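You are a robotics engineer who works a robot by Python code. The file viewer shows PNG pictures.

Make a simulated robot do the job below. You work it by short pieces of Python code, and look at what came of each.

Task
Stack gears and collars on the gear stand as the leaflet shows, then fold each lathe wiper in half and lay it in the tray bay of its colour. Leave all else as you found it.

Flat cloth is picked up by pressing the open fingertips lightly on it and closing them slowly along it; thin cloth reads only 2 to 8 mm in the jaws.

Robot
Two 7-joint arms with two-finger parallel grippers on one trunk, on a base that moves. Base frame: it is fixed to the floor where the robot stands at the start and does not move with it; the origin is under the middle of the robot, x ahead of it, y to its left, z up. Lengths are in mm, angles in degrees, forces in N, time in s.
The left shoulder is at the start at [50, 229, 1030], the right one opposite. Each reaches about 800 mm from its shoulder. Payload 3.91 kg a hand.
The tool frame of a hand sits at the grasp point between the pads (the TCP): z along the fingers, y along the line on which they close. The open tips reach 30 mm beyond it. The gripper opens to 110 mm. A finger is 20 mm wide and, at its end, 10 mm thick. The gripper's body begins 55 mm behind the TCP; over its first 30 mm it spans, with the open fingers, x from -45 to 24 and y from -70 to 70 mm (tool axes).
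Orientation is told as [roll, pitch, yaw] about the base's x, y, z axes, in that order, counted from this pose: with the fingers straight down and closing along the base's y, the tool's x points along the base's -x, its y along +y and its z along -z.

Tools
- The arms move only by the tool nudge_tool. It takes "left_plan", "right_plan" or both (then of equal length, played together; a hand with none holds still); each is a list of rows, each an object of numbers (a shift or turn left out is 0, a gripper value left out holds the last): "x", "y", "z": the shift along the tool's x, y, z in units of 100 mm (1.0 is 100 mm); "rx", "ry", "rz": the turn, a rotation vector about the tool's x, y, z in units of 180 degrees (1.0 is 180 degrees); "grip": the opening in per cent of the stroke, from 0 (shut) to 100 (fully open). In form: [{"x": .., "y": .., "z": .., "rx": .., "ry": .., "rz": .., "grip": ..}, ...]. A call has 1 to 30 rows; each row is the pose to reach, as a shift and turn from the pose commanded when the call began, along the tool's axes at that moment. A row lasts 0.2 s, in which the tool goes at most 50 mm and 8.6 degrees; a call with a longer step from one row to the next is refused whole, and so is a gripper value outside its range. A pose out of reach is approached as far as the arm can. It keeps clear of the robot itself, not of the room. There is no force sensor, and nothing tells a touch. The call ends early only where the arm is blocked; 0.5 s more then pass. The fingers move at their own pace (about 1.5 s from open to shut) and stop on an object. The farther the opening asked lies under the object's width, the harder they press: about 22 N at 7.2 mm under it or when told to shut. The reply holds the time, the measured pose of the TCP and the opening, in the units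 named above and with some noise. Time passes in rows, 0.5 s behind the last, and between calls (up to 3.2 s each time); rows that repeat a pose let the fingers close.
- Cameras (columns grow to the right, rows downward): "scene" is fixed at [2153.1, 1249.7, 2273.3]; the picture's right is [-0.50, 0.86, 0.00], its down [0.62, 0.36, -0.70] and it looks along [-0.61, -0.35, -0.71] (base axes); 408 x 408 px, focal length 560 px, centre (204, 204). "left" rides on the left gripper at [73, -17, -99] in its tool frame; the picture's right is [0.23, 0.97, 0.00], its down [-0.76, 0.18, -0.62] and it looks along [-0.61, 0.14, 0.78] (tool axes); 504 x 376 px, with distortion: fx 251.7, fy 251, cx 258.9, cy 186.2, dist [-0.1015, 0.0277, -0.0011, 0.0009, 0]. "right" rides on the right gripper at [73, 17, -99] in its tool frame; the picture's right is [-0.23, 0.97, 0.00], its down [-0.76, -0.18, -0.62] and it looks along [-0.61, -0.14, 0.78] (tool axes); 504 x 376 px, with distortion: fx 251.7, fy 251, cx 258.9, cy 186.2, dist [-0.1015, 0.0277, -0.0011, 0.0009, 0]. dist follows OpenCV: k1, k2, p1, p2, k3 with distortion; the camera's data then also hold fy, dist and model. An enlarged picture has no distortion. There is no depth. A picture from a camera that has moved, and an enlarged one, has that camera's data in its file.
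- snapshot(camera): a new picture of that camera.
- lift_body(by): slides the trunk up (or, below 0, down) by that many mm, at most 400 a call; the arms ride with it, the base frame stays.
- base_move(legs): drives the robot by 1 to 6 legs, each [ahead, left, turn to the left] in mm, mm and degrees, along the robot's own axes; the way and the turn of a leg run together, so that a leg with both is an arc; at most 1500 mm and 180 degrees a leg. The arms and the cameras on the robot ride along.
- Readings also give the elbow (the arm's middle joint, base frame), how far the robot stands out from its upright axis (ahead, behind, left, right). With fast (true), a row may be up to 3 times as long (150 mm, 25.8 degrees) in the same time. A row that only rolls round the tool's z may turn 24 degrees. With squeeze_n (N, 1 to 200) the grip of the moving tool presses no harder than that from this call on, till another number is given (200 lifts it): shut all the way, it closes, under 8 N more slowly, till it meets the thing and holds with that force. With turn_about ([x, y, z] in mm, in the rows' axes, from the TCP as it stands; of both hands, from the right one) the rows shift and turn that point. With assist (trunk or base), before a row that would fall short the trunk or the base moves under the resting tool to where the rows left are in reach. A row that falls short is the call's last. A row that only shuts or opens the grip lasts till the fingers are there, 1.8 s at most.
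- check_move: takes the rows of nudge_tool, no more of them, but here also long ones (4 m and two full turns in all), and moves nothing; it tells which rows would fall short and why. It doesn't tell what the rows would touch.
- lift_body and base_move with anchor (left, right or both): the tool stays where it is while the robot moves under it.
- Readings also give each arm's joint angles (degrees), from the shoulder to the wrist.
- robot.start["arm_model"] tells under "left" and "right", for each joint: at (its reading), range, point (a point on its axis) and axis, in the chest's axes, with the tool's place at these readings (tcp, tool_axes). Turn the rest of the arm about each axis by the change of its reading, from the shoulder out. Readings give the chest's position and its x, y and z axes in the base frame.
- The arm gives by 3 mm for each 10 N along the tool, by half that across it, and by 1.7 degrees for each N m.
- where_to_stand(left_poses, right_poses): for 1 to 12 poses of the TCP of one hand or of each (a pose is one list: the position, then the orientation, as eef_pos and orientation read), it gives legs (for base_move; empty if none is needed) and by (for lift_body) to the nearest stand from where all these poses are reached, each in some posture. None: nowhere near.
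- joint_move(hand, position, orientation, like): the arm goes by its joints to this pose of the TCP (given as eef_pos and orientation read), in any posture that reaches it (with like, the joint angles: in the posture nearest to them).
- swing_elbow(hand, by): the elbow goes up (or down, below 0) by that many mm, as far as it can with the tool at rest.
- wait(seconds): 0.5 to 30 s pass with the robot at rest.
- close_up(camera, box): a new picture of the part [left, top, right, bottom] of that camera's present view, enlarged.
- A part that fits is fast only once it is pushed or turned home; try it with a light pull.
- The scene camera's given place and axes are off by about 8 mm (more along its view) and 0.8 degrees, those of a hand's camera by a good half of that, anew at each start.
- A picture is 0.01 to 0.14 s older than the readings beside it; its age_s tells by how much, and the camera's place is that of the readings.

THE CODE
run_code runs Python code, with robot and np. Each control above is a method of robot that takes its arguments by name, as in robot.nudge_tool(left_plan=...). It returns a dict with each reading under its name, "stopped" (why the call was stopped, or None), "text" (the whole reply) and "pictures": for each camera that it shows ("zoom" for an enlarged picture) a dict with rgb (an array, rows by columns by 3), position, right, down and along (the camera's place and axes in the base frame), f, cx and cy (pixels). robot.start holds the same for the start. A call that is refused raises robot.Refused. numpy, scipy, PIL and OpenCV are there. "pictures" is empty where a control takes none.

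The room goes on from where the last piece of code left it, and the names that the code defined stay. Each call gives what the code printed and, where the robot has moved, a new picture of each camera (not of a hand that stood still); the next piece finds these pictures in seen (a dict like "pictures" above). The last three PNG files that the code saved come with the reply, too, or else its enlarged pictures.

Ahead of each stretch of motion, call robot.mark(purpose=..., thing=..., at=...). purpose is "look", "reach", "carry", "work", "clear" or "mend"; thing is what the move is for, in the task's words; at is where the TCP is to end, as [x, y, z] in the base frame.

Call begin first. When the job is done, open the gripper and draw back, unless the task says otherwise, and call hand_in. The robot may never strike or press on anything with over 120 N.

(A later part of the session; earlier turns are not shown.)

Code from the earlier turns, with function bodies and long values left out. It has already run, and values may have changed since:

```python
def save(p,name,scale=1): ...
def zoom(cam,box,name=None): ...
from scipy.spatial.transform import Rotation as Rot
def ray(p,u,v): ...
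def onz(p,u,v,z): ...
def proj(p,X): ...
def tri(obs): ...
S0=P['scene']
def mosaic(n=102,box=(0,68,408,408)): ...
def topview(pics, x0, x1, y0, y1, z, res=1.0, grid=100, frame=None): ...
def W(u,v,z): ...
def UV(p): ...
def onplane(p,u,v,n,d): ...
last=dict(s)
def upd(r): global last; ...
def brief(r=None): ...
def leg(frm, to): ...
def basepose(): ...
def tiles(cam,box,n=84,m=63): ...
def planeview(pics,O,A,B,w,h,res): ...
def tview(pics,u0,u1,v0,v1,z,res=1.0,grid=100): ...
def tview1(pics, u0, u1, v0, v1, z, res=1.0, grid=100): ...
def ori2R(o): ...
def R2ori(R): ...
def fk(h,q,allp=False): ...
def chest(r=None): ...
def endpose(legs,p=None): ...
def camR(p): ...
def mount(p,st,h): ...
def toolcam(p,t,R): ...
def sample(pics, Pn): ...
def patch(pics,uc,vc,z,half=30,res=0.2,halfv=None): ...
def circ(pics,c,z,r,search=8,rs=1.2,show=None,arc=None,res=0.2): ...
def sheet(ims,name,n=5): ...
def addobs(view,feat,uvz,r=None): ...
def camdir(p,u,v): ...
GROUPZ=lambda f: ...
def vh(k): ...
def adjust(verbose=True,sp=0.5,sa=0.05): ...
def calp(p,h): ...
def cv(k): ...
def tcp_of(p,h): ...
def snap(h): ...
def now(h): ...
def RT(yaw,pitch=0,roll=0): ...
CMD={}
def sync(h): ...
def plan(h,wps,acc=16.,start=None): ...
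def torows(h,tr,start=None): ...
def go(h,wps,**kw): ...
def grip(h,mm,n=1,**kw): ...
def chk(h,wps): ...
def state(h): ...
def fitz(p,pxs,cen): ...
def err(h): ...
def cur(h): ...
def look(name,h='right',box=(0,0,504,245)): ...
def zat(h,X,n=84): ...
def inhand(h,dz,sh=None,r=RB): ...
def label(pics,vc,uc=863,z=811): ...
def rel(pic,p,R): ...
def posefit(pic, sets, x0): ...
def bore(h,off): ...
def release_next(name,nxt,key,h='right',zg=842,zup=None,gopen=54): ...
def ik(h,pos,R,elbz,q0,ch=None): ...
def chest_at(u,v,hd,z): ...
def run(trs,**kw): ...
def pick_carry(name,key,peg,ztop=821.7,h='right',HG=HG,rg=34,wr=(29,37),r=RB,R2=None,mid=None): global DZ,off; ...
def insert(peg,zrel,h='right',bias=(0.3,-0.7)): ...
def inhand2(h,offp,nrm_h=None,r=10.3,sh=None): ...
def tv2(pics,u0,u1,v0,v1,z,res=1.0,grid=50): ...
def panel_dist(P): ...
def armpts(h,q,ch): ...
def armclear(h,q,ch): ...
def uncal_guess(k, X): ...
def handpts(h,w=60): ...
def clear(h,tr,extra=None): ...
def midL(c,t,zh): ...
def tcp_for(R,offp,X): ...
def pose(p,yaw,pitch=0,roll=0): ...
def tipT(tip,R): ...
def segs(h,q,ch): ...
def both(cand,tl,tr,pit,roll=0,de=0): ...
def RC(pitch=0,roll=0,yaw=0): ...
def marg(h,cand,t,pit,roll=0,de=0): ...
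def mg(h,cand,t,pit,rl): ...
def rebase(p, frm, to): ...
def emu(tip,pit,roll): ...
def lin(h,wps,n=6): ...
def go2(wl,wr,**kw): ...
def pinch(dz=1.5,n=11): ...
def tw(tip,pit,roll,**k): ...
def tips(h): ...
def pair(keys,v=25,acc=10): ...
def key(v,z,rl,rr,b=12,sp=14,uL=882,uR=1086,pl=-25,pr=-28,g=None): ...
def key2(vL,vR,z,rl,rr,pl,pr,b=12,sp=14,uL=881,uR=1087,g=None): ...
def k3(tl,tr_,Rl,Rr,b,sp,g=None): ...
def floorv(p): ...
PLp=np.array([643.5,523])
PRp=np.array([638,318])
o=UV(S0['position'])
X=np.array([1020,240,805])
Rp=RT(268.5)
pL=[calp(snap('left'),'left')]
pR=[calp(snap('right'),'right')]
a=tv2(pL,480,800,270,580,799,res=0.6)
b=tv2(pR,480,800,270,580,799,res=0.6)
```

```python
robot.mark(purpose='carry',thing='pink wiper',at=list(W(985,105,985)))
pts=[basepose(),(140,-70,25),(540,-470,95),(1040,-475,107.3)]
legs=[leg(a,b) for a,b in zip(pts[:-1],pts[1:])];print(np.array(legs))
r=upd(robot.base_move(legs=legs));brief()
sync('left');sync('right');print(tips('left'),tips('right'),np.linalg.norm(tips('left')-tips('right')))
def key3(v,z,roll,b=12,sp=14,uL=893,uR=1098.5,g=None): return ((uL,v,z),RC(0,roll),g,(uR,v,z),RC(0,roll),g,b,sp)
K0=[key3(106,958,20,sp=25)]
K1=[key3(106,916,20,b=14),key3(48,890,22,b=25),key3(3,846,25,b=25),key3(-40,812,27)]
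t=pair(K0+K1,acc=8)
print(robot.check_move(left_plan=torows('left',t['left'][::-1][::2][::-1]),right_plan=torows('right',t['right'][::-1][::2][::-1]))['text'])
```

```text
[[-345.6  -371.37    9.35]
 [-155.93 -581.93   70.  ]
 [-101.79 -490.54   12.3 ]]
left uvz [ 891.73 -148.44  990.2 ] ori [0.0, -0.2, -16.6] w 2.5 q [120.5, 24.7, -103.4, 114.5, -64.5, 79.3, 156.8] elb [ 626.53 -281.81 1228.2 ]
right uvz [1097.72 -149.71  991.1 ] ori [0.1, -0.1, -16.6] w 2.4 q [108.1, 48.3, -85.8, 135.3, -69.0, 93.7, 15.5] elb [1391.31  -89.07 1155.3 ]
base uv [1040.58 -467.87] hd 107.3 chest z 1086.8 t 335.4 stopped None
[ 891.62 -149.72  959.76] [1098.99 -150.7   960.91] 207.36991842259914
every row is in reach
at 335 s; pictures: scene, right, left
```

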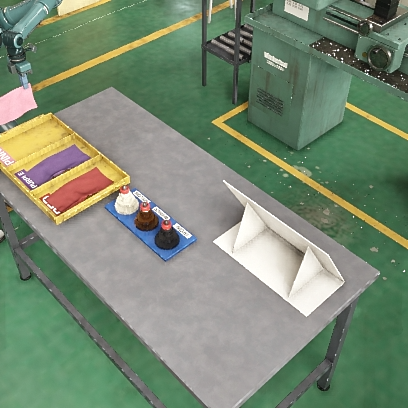

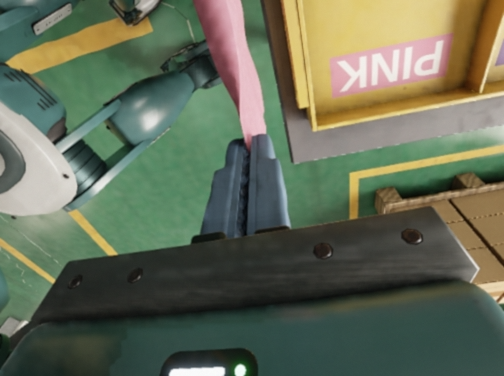

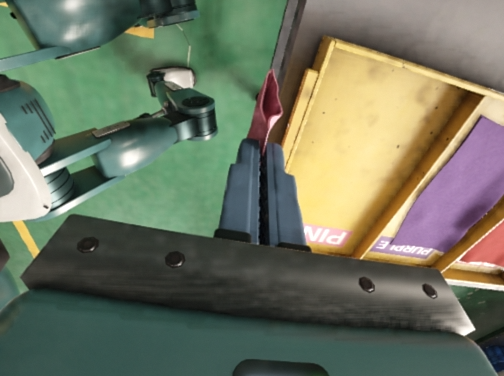

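```python
U3=dict(uL=892,uR=1099.5)
run(pair([key3(103,952,16,sp=25,**U3)],acc=7));state('left');state('right')
save(zoom('scene',[0,85,100,185]),'a.png',1.5)
```

```text
left at [893.11  95.6  981.51] err [1.11 0.87 0.67] rot [0.16 0.03 0.14] w 2.5 q [108.0, 3.0, -105.6, 61.5, -77.5, 73.8, 129.9] elb [ 723.6  -206.85 1177.1 ] chest 1087.0 t 338.5
right at [1099.37   95.09  981.47] err [-0.13  0.36  0.63] rot [-0.21 -0.   -0.04] w 2.4 q [101.9, 45.0, -91.7, 97.9, -95.6, 90.0, -20.1] elb [1376.15  -74.9  1134.5 ] chest 1087.0 t 338.5
at 339 s; pictures: scene, right, left, a.png
```

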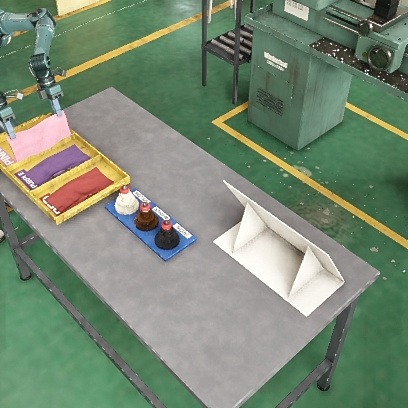

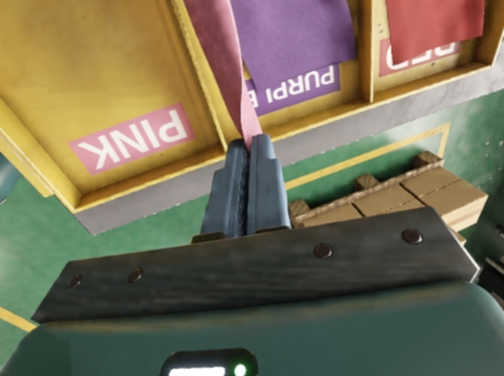

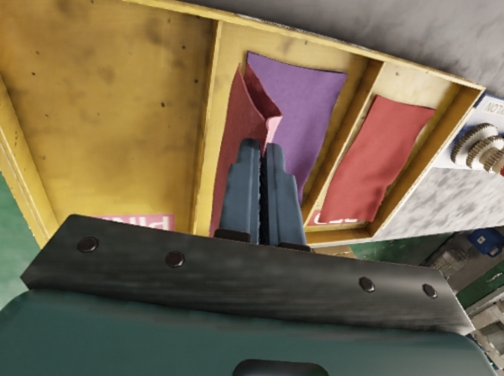

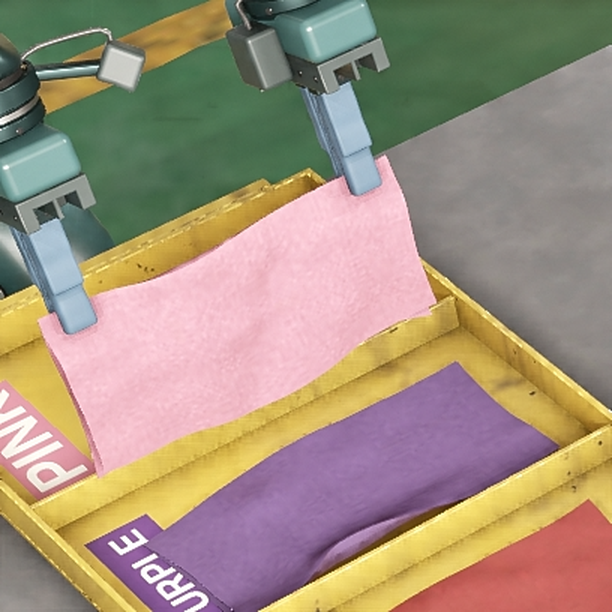

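```python
K1=[key3(102,919,18,b=14,**U3),key3(48,890,22,b=25,**U3),key3(3,846,26,b=25,**U3),key3(-40,811,29,**U3)]
t=pair(K1,acc=6)
robot.mark(purpose='carry',thing='lay the pink wiper in the PINK bay',at=list(W(*UV(t['left'][-1][0]))))
run(t);state('left');state('right')
pL=look('L18','left');pR=look('R18','right')
a=tv2(pL,835,1165,-100,110,805,res=0.5);b=tv2(pR,835,1165,-100,110,805,res=0.5)
save(np.hstack([a,b]),'a.png')
save(zoom('scene',[0,95,100,195]),'c.png',1.5)
```

```text
left at [893.03 -54.64 837.77] err [ 1.03 -0.1   0.53] rot [-0.12  0.   -0.  ] w 2.5 q [88.3, 24.3, -103.9, 114.7, -127.0, 71.4, 172.3] elb [ 616.69 -246.24 1072.1 ] chest 1086.6 t 343.0
right at [1098.77  -53.91  836.15] err [-0.73  0.63 -1.09] rot [-0.05  0.08 -0.14] w 2.4 q [86.9, 47.1, -106.4, 135.6, -132.6, 88.4, 20.9] elb [1382.61  -72.78 1066.7 ] chest 1086.6 t 343.0
at 343 s; pictures: scene, right, left, a.png, c.png
```

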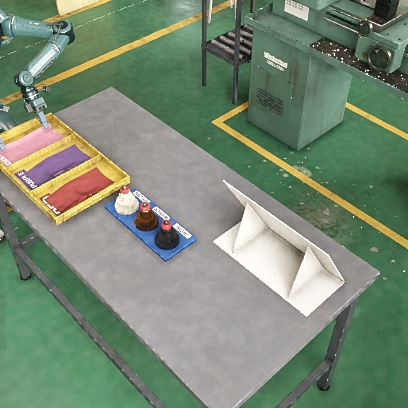

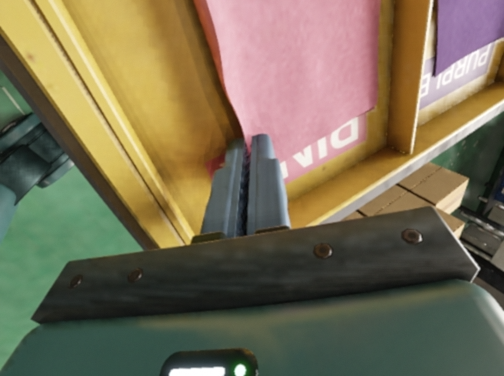

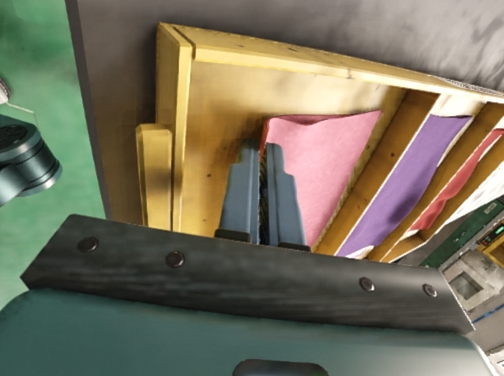

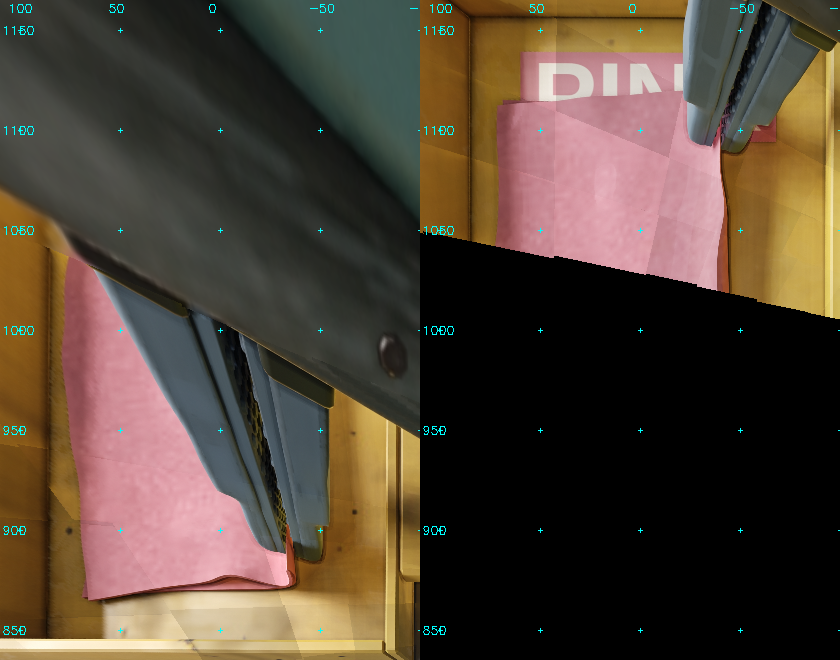

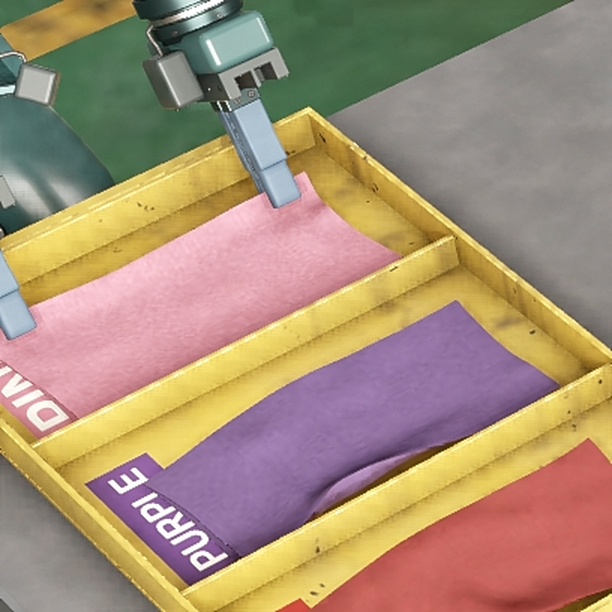

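```python
robot.mark(purpose='clear',thing='pink wiper',at=list(W(892,-50,980)))
run({h:[(CMD[h][0],CMD[h][1],15/1.1)] for h in('left','right')})
def k4(v,z,roll,yl,b,sp): return ((892,v,z),RC(0,roll)@Rot.from_euler('z',yl,degrees=True).as_matrix(),None,(1099.5,v,z),RC(0,roll),None,b,sp)
keys=[k4(-46,817,28,3,5,8),k4(-55,831,27,6,8,10),k4(-45,950,5,4,8,30)]
run(pair(keys,acc=10));state('left');state('right')
pL=look('L19','left');pR=look('R19','right')
a=tv2(pL,835,1165,-100,290,805,res=0.55);b=tv2(pR,835,1165,-100,290,805,res=0.55)
save(np.hstack([a,b]),'a.png')
save(zoom('scene',[0,95,135,230]),'c.png',2)
```

```text
left at [892.61 -47.59 981.72] err [0.61 0.03 1.83] rot [-0.04 -0.15 -0.34] w 15.4 q [101.3, 18.6, -88.3, 94.8, -83.1, 91.5, 145.1] elb [ 642.92 -234.79 1144.2 ] chest 1086.1 t 346.0
right at [1100.63  -47.44  980.29] err [1.13 0.17 0.41] rot [-0.05  0.31  0.02] w 14.5 q [102.9, 50.0, -87.8, 121.0, -81.6, 95.6, -1.3] elb [1397.55  -86.18 1131.9 ] chest 1086.1 t 346.0
at 346 s; pictures: scene, right, left, a.png, c.png
```

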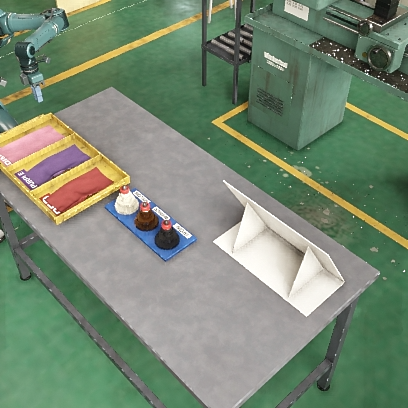

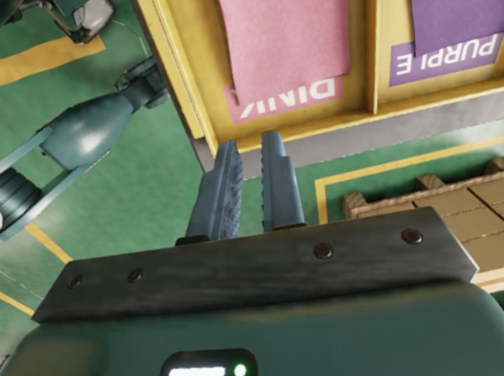

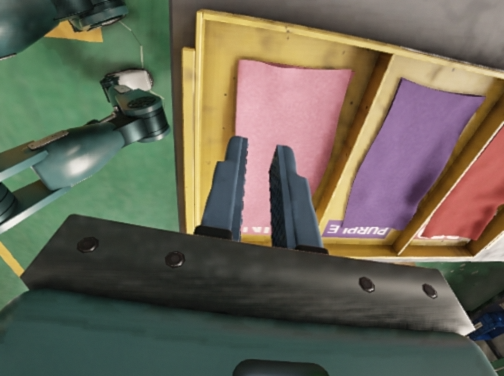

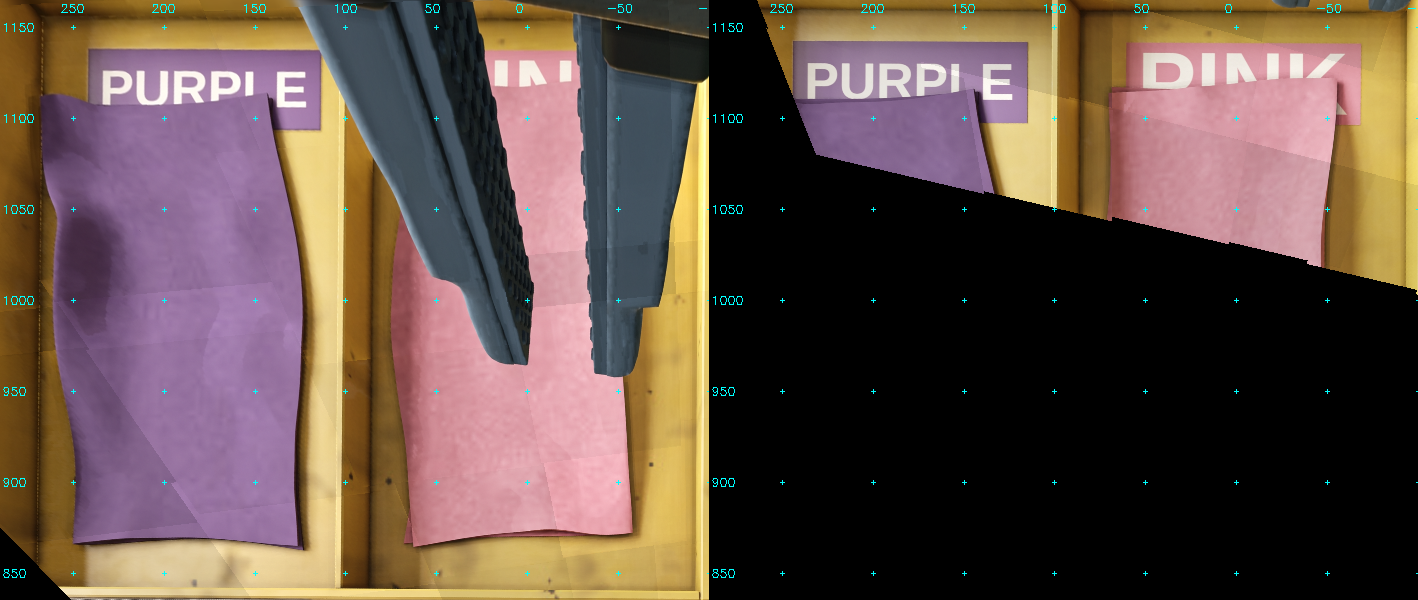

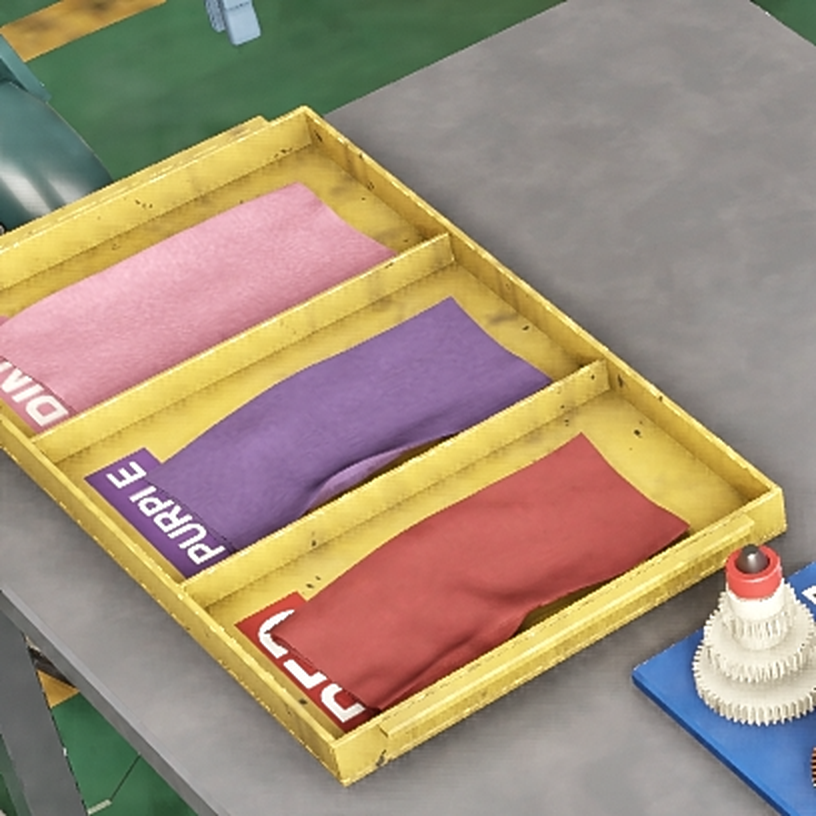

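```python
robot.mark(purpose='clear',thing='hands clear of the tray',at=list(W(880,-80,1050)))
go2([dict(p=(875,-75,1050),g=110,v=12,gf=1.0)],[dict(p=(1110,-75,1050),g=110,v=12,gf=1.0)]);brief()
T1=mosaic()
save(tv2(T1,470,1260,-150,1400,800,res=1.2,grid=100),'a.png')
save(zoom('scene',[104,178,204,262]),'b.png',2)
n=robot.snapshot(camera='scene')['pictures']['scene']['rgb']
save(np.hstack([S0['rgb'],n,np.clip(np.abs(n.astype(int)-S0['rgb'])*3,0,255).astype(np.uint8)]),'c.png',1.2)
```

```text
left uvz [ 875.95  -74.99 1050.4 ] ori [5.2, 0.2, -20.9] w 109.7 q [107.6, 22.6, -83.1, 97.6, -76.1, 98.2, 145.6] elb [ 631.98 -253.79 1177.4 ]
right uvz [1111.34  -74.42 1051.1 ] ori [5.0, 0.1, -16.4] w 110.1 q [110.3, 50.1, -81.1, 121.4, -70.7, 103.3, 1.3] elb [1402.15  -95.35 1162.7 ]
base uv [1040.8  -467.91] hd 107.3 chest z 1086.1 t 347.9 stopped None
at 348 s; pictures: scene, right, left, a.png, b.png, c.png
```

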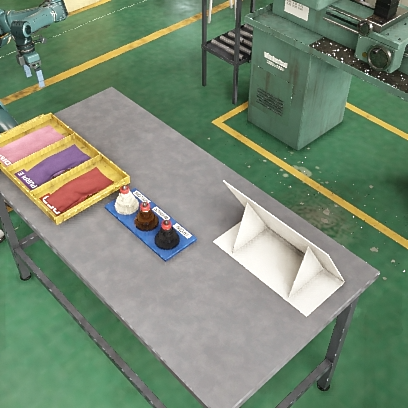

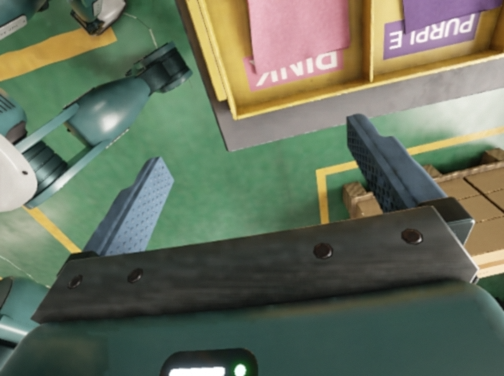

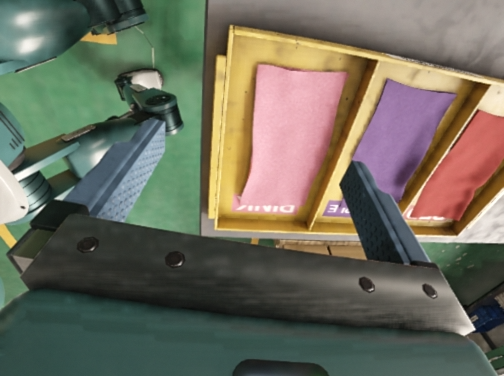

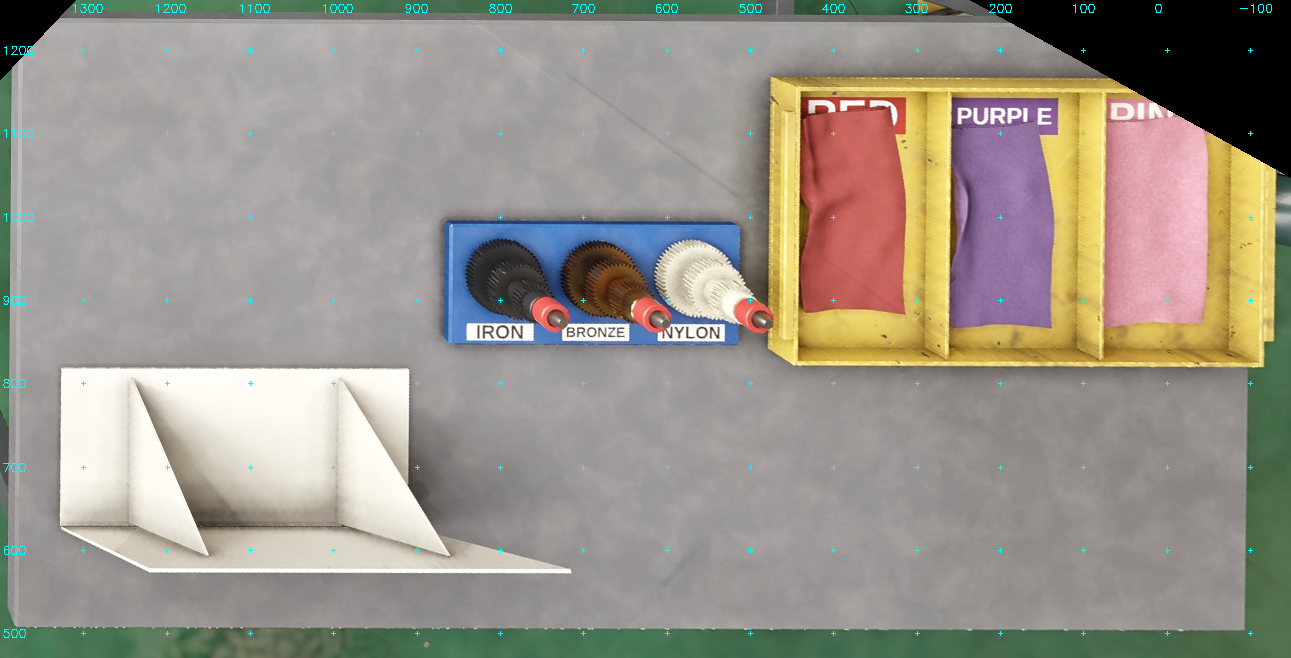

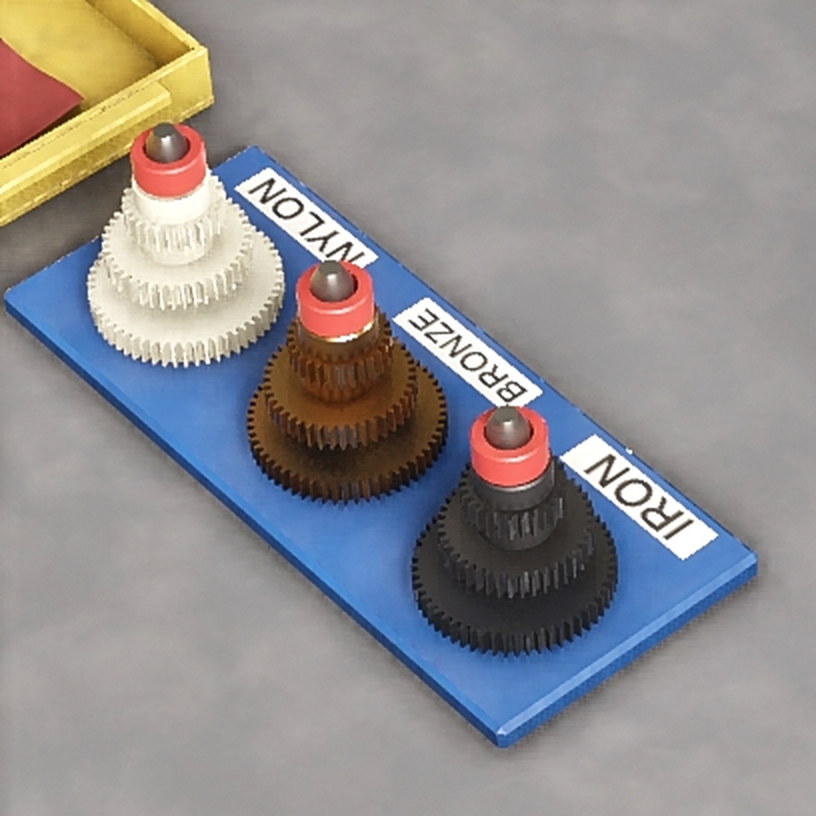

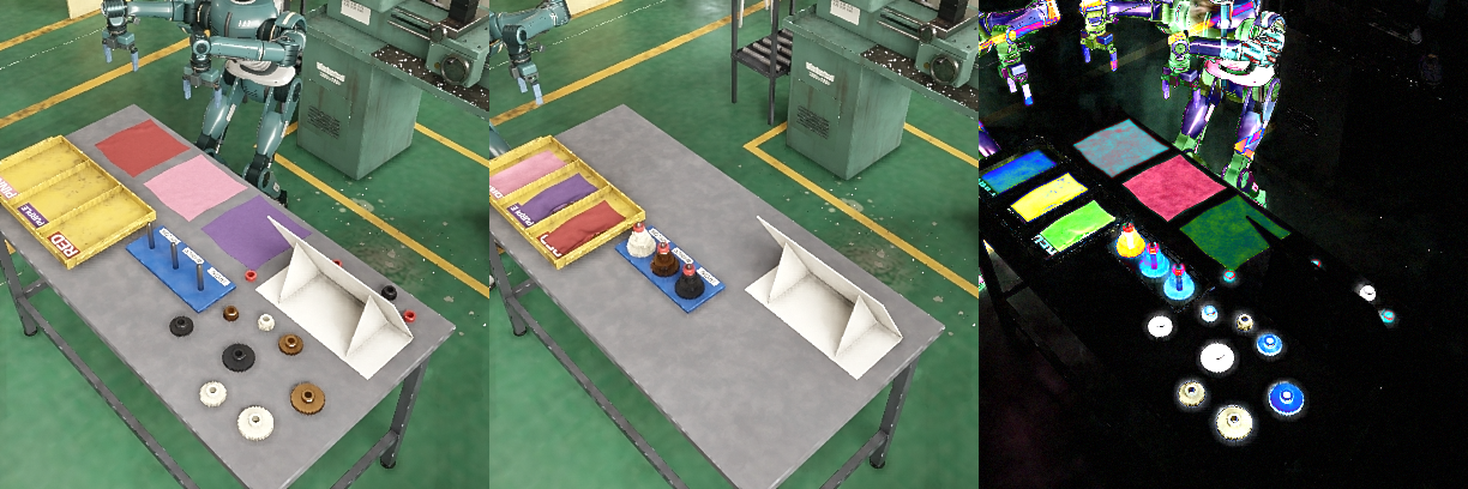

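Request:
hand_in()

```text
Handed in.
```

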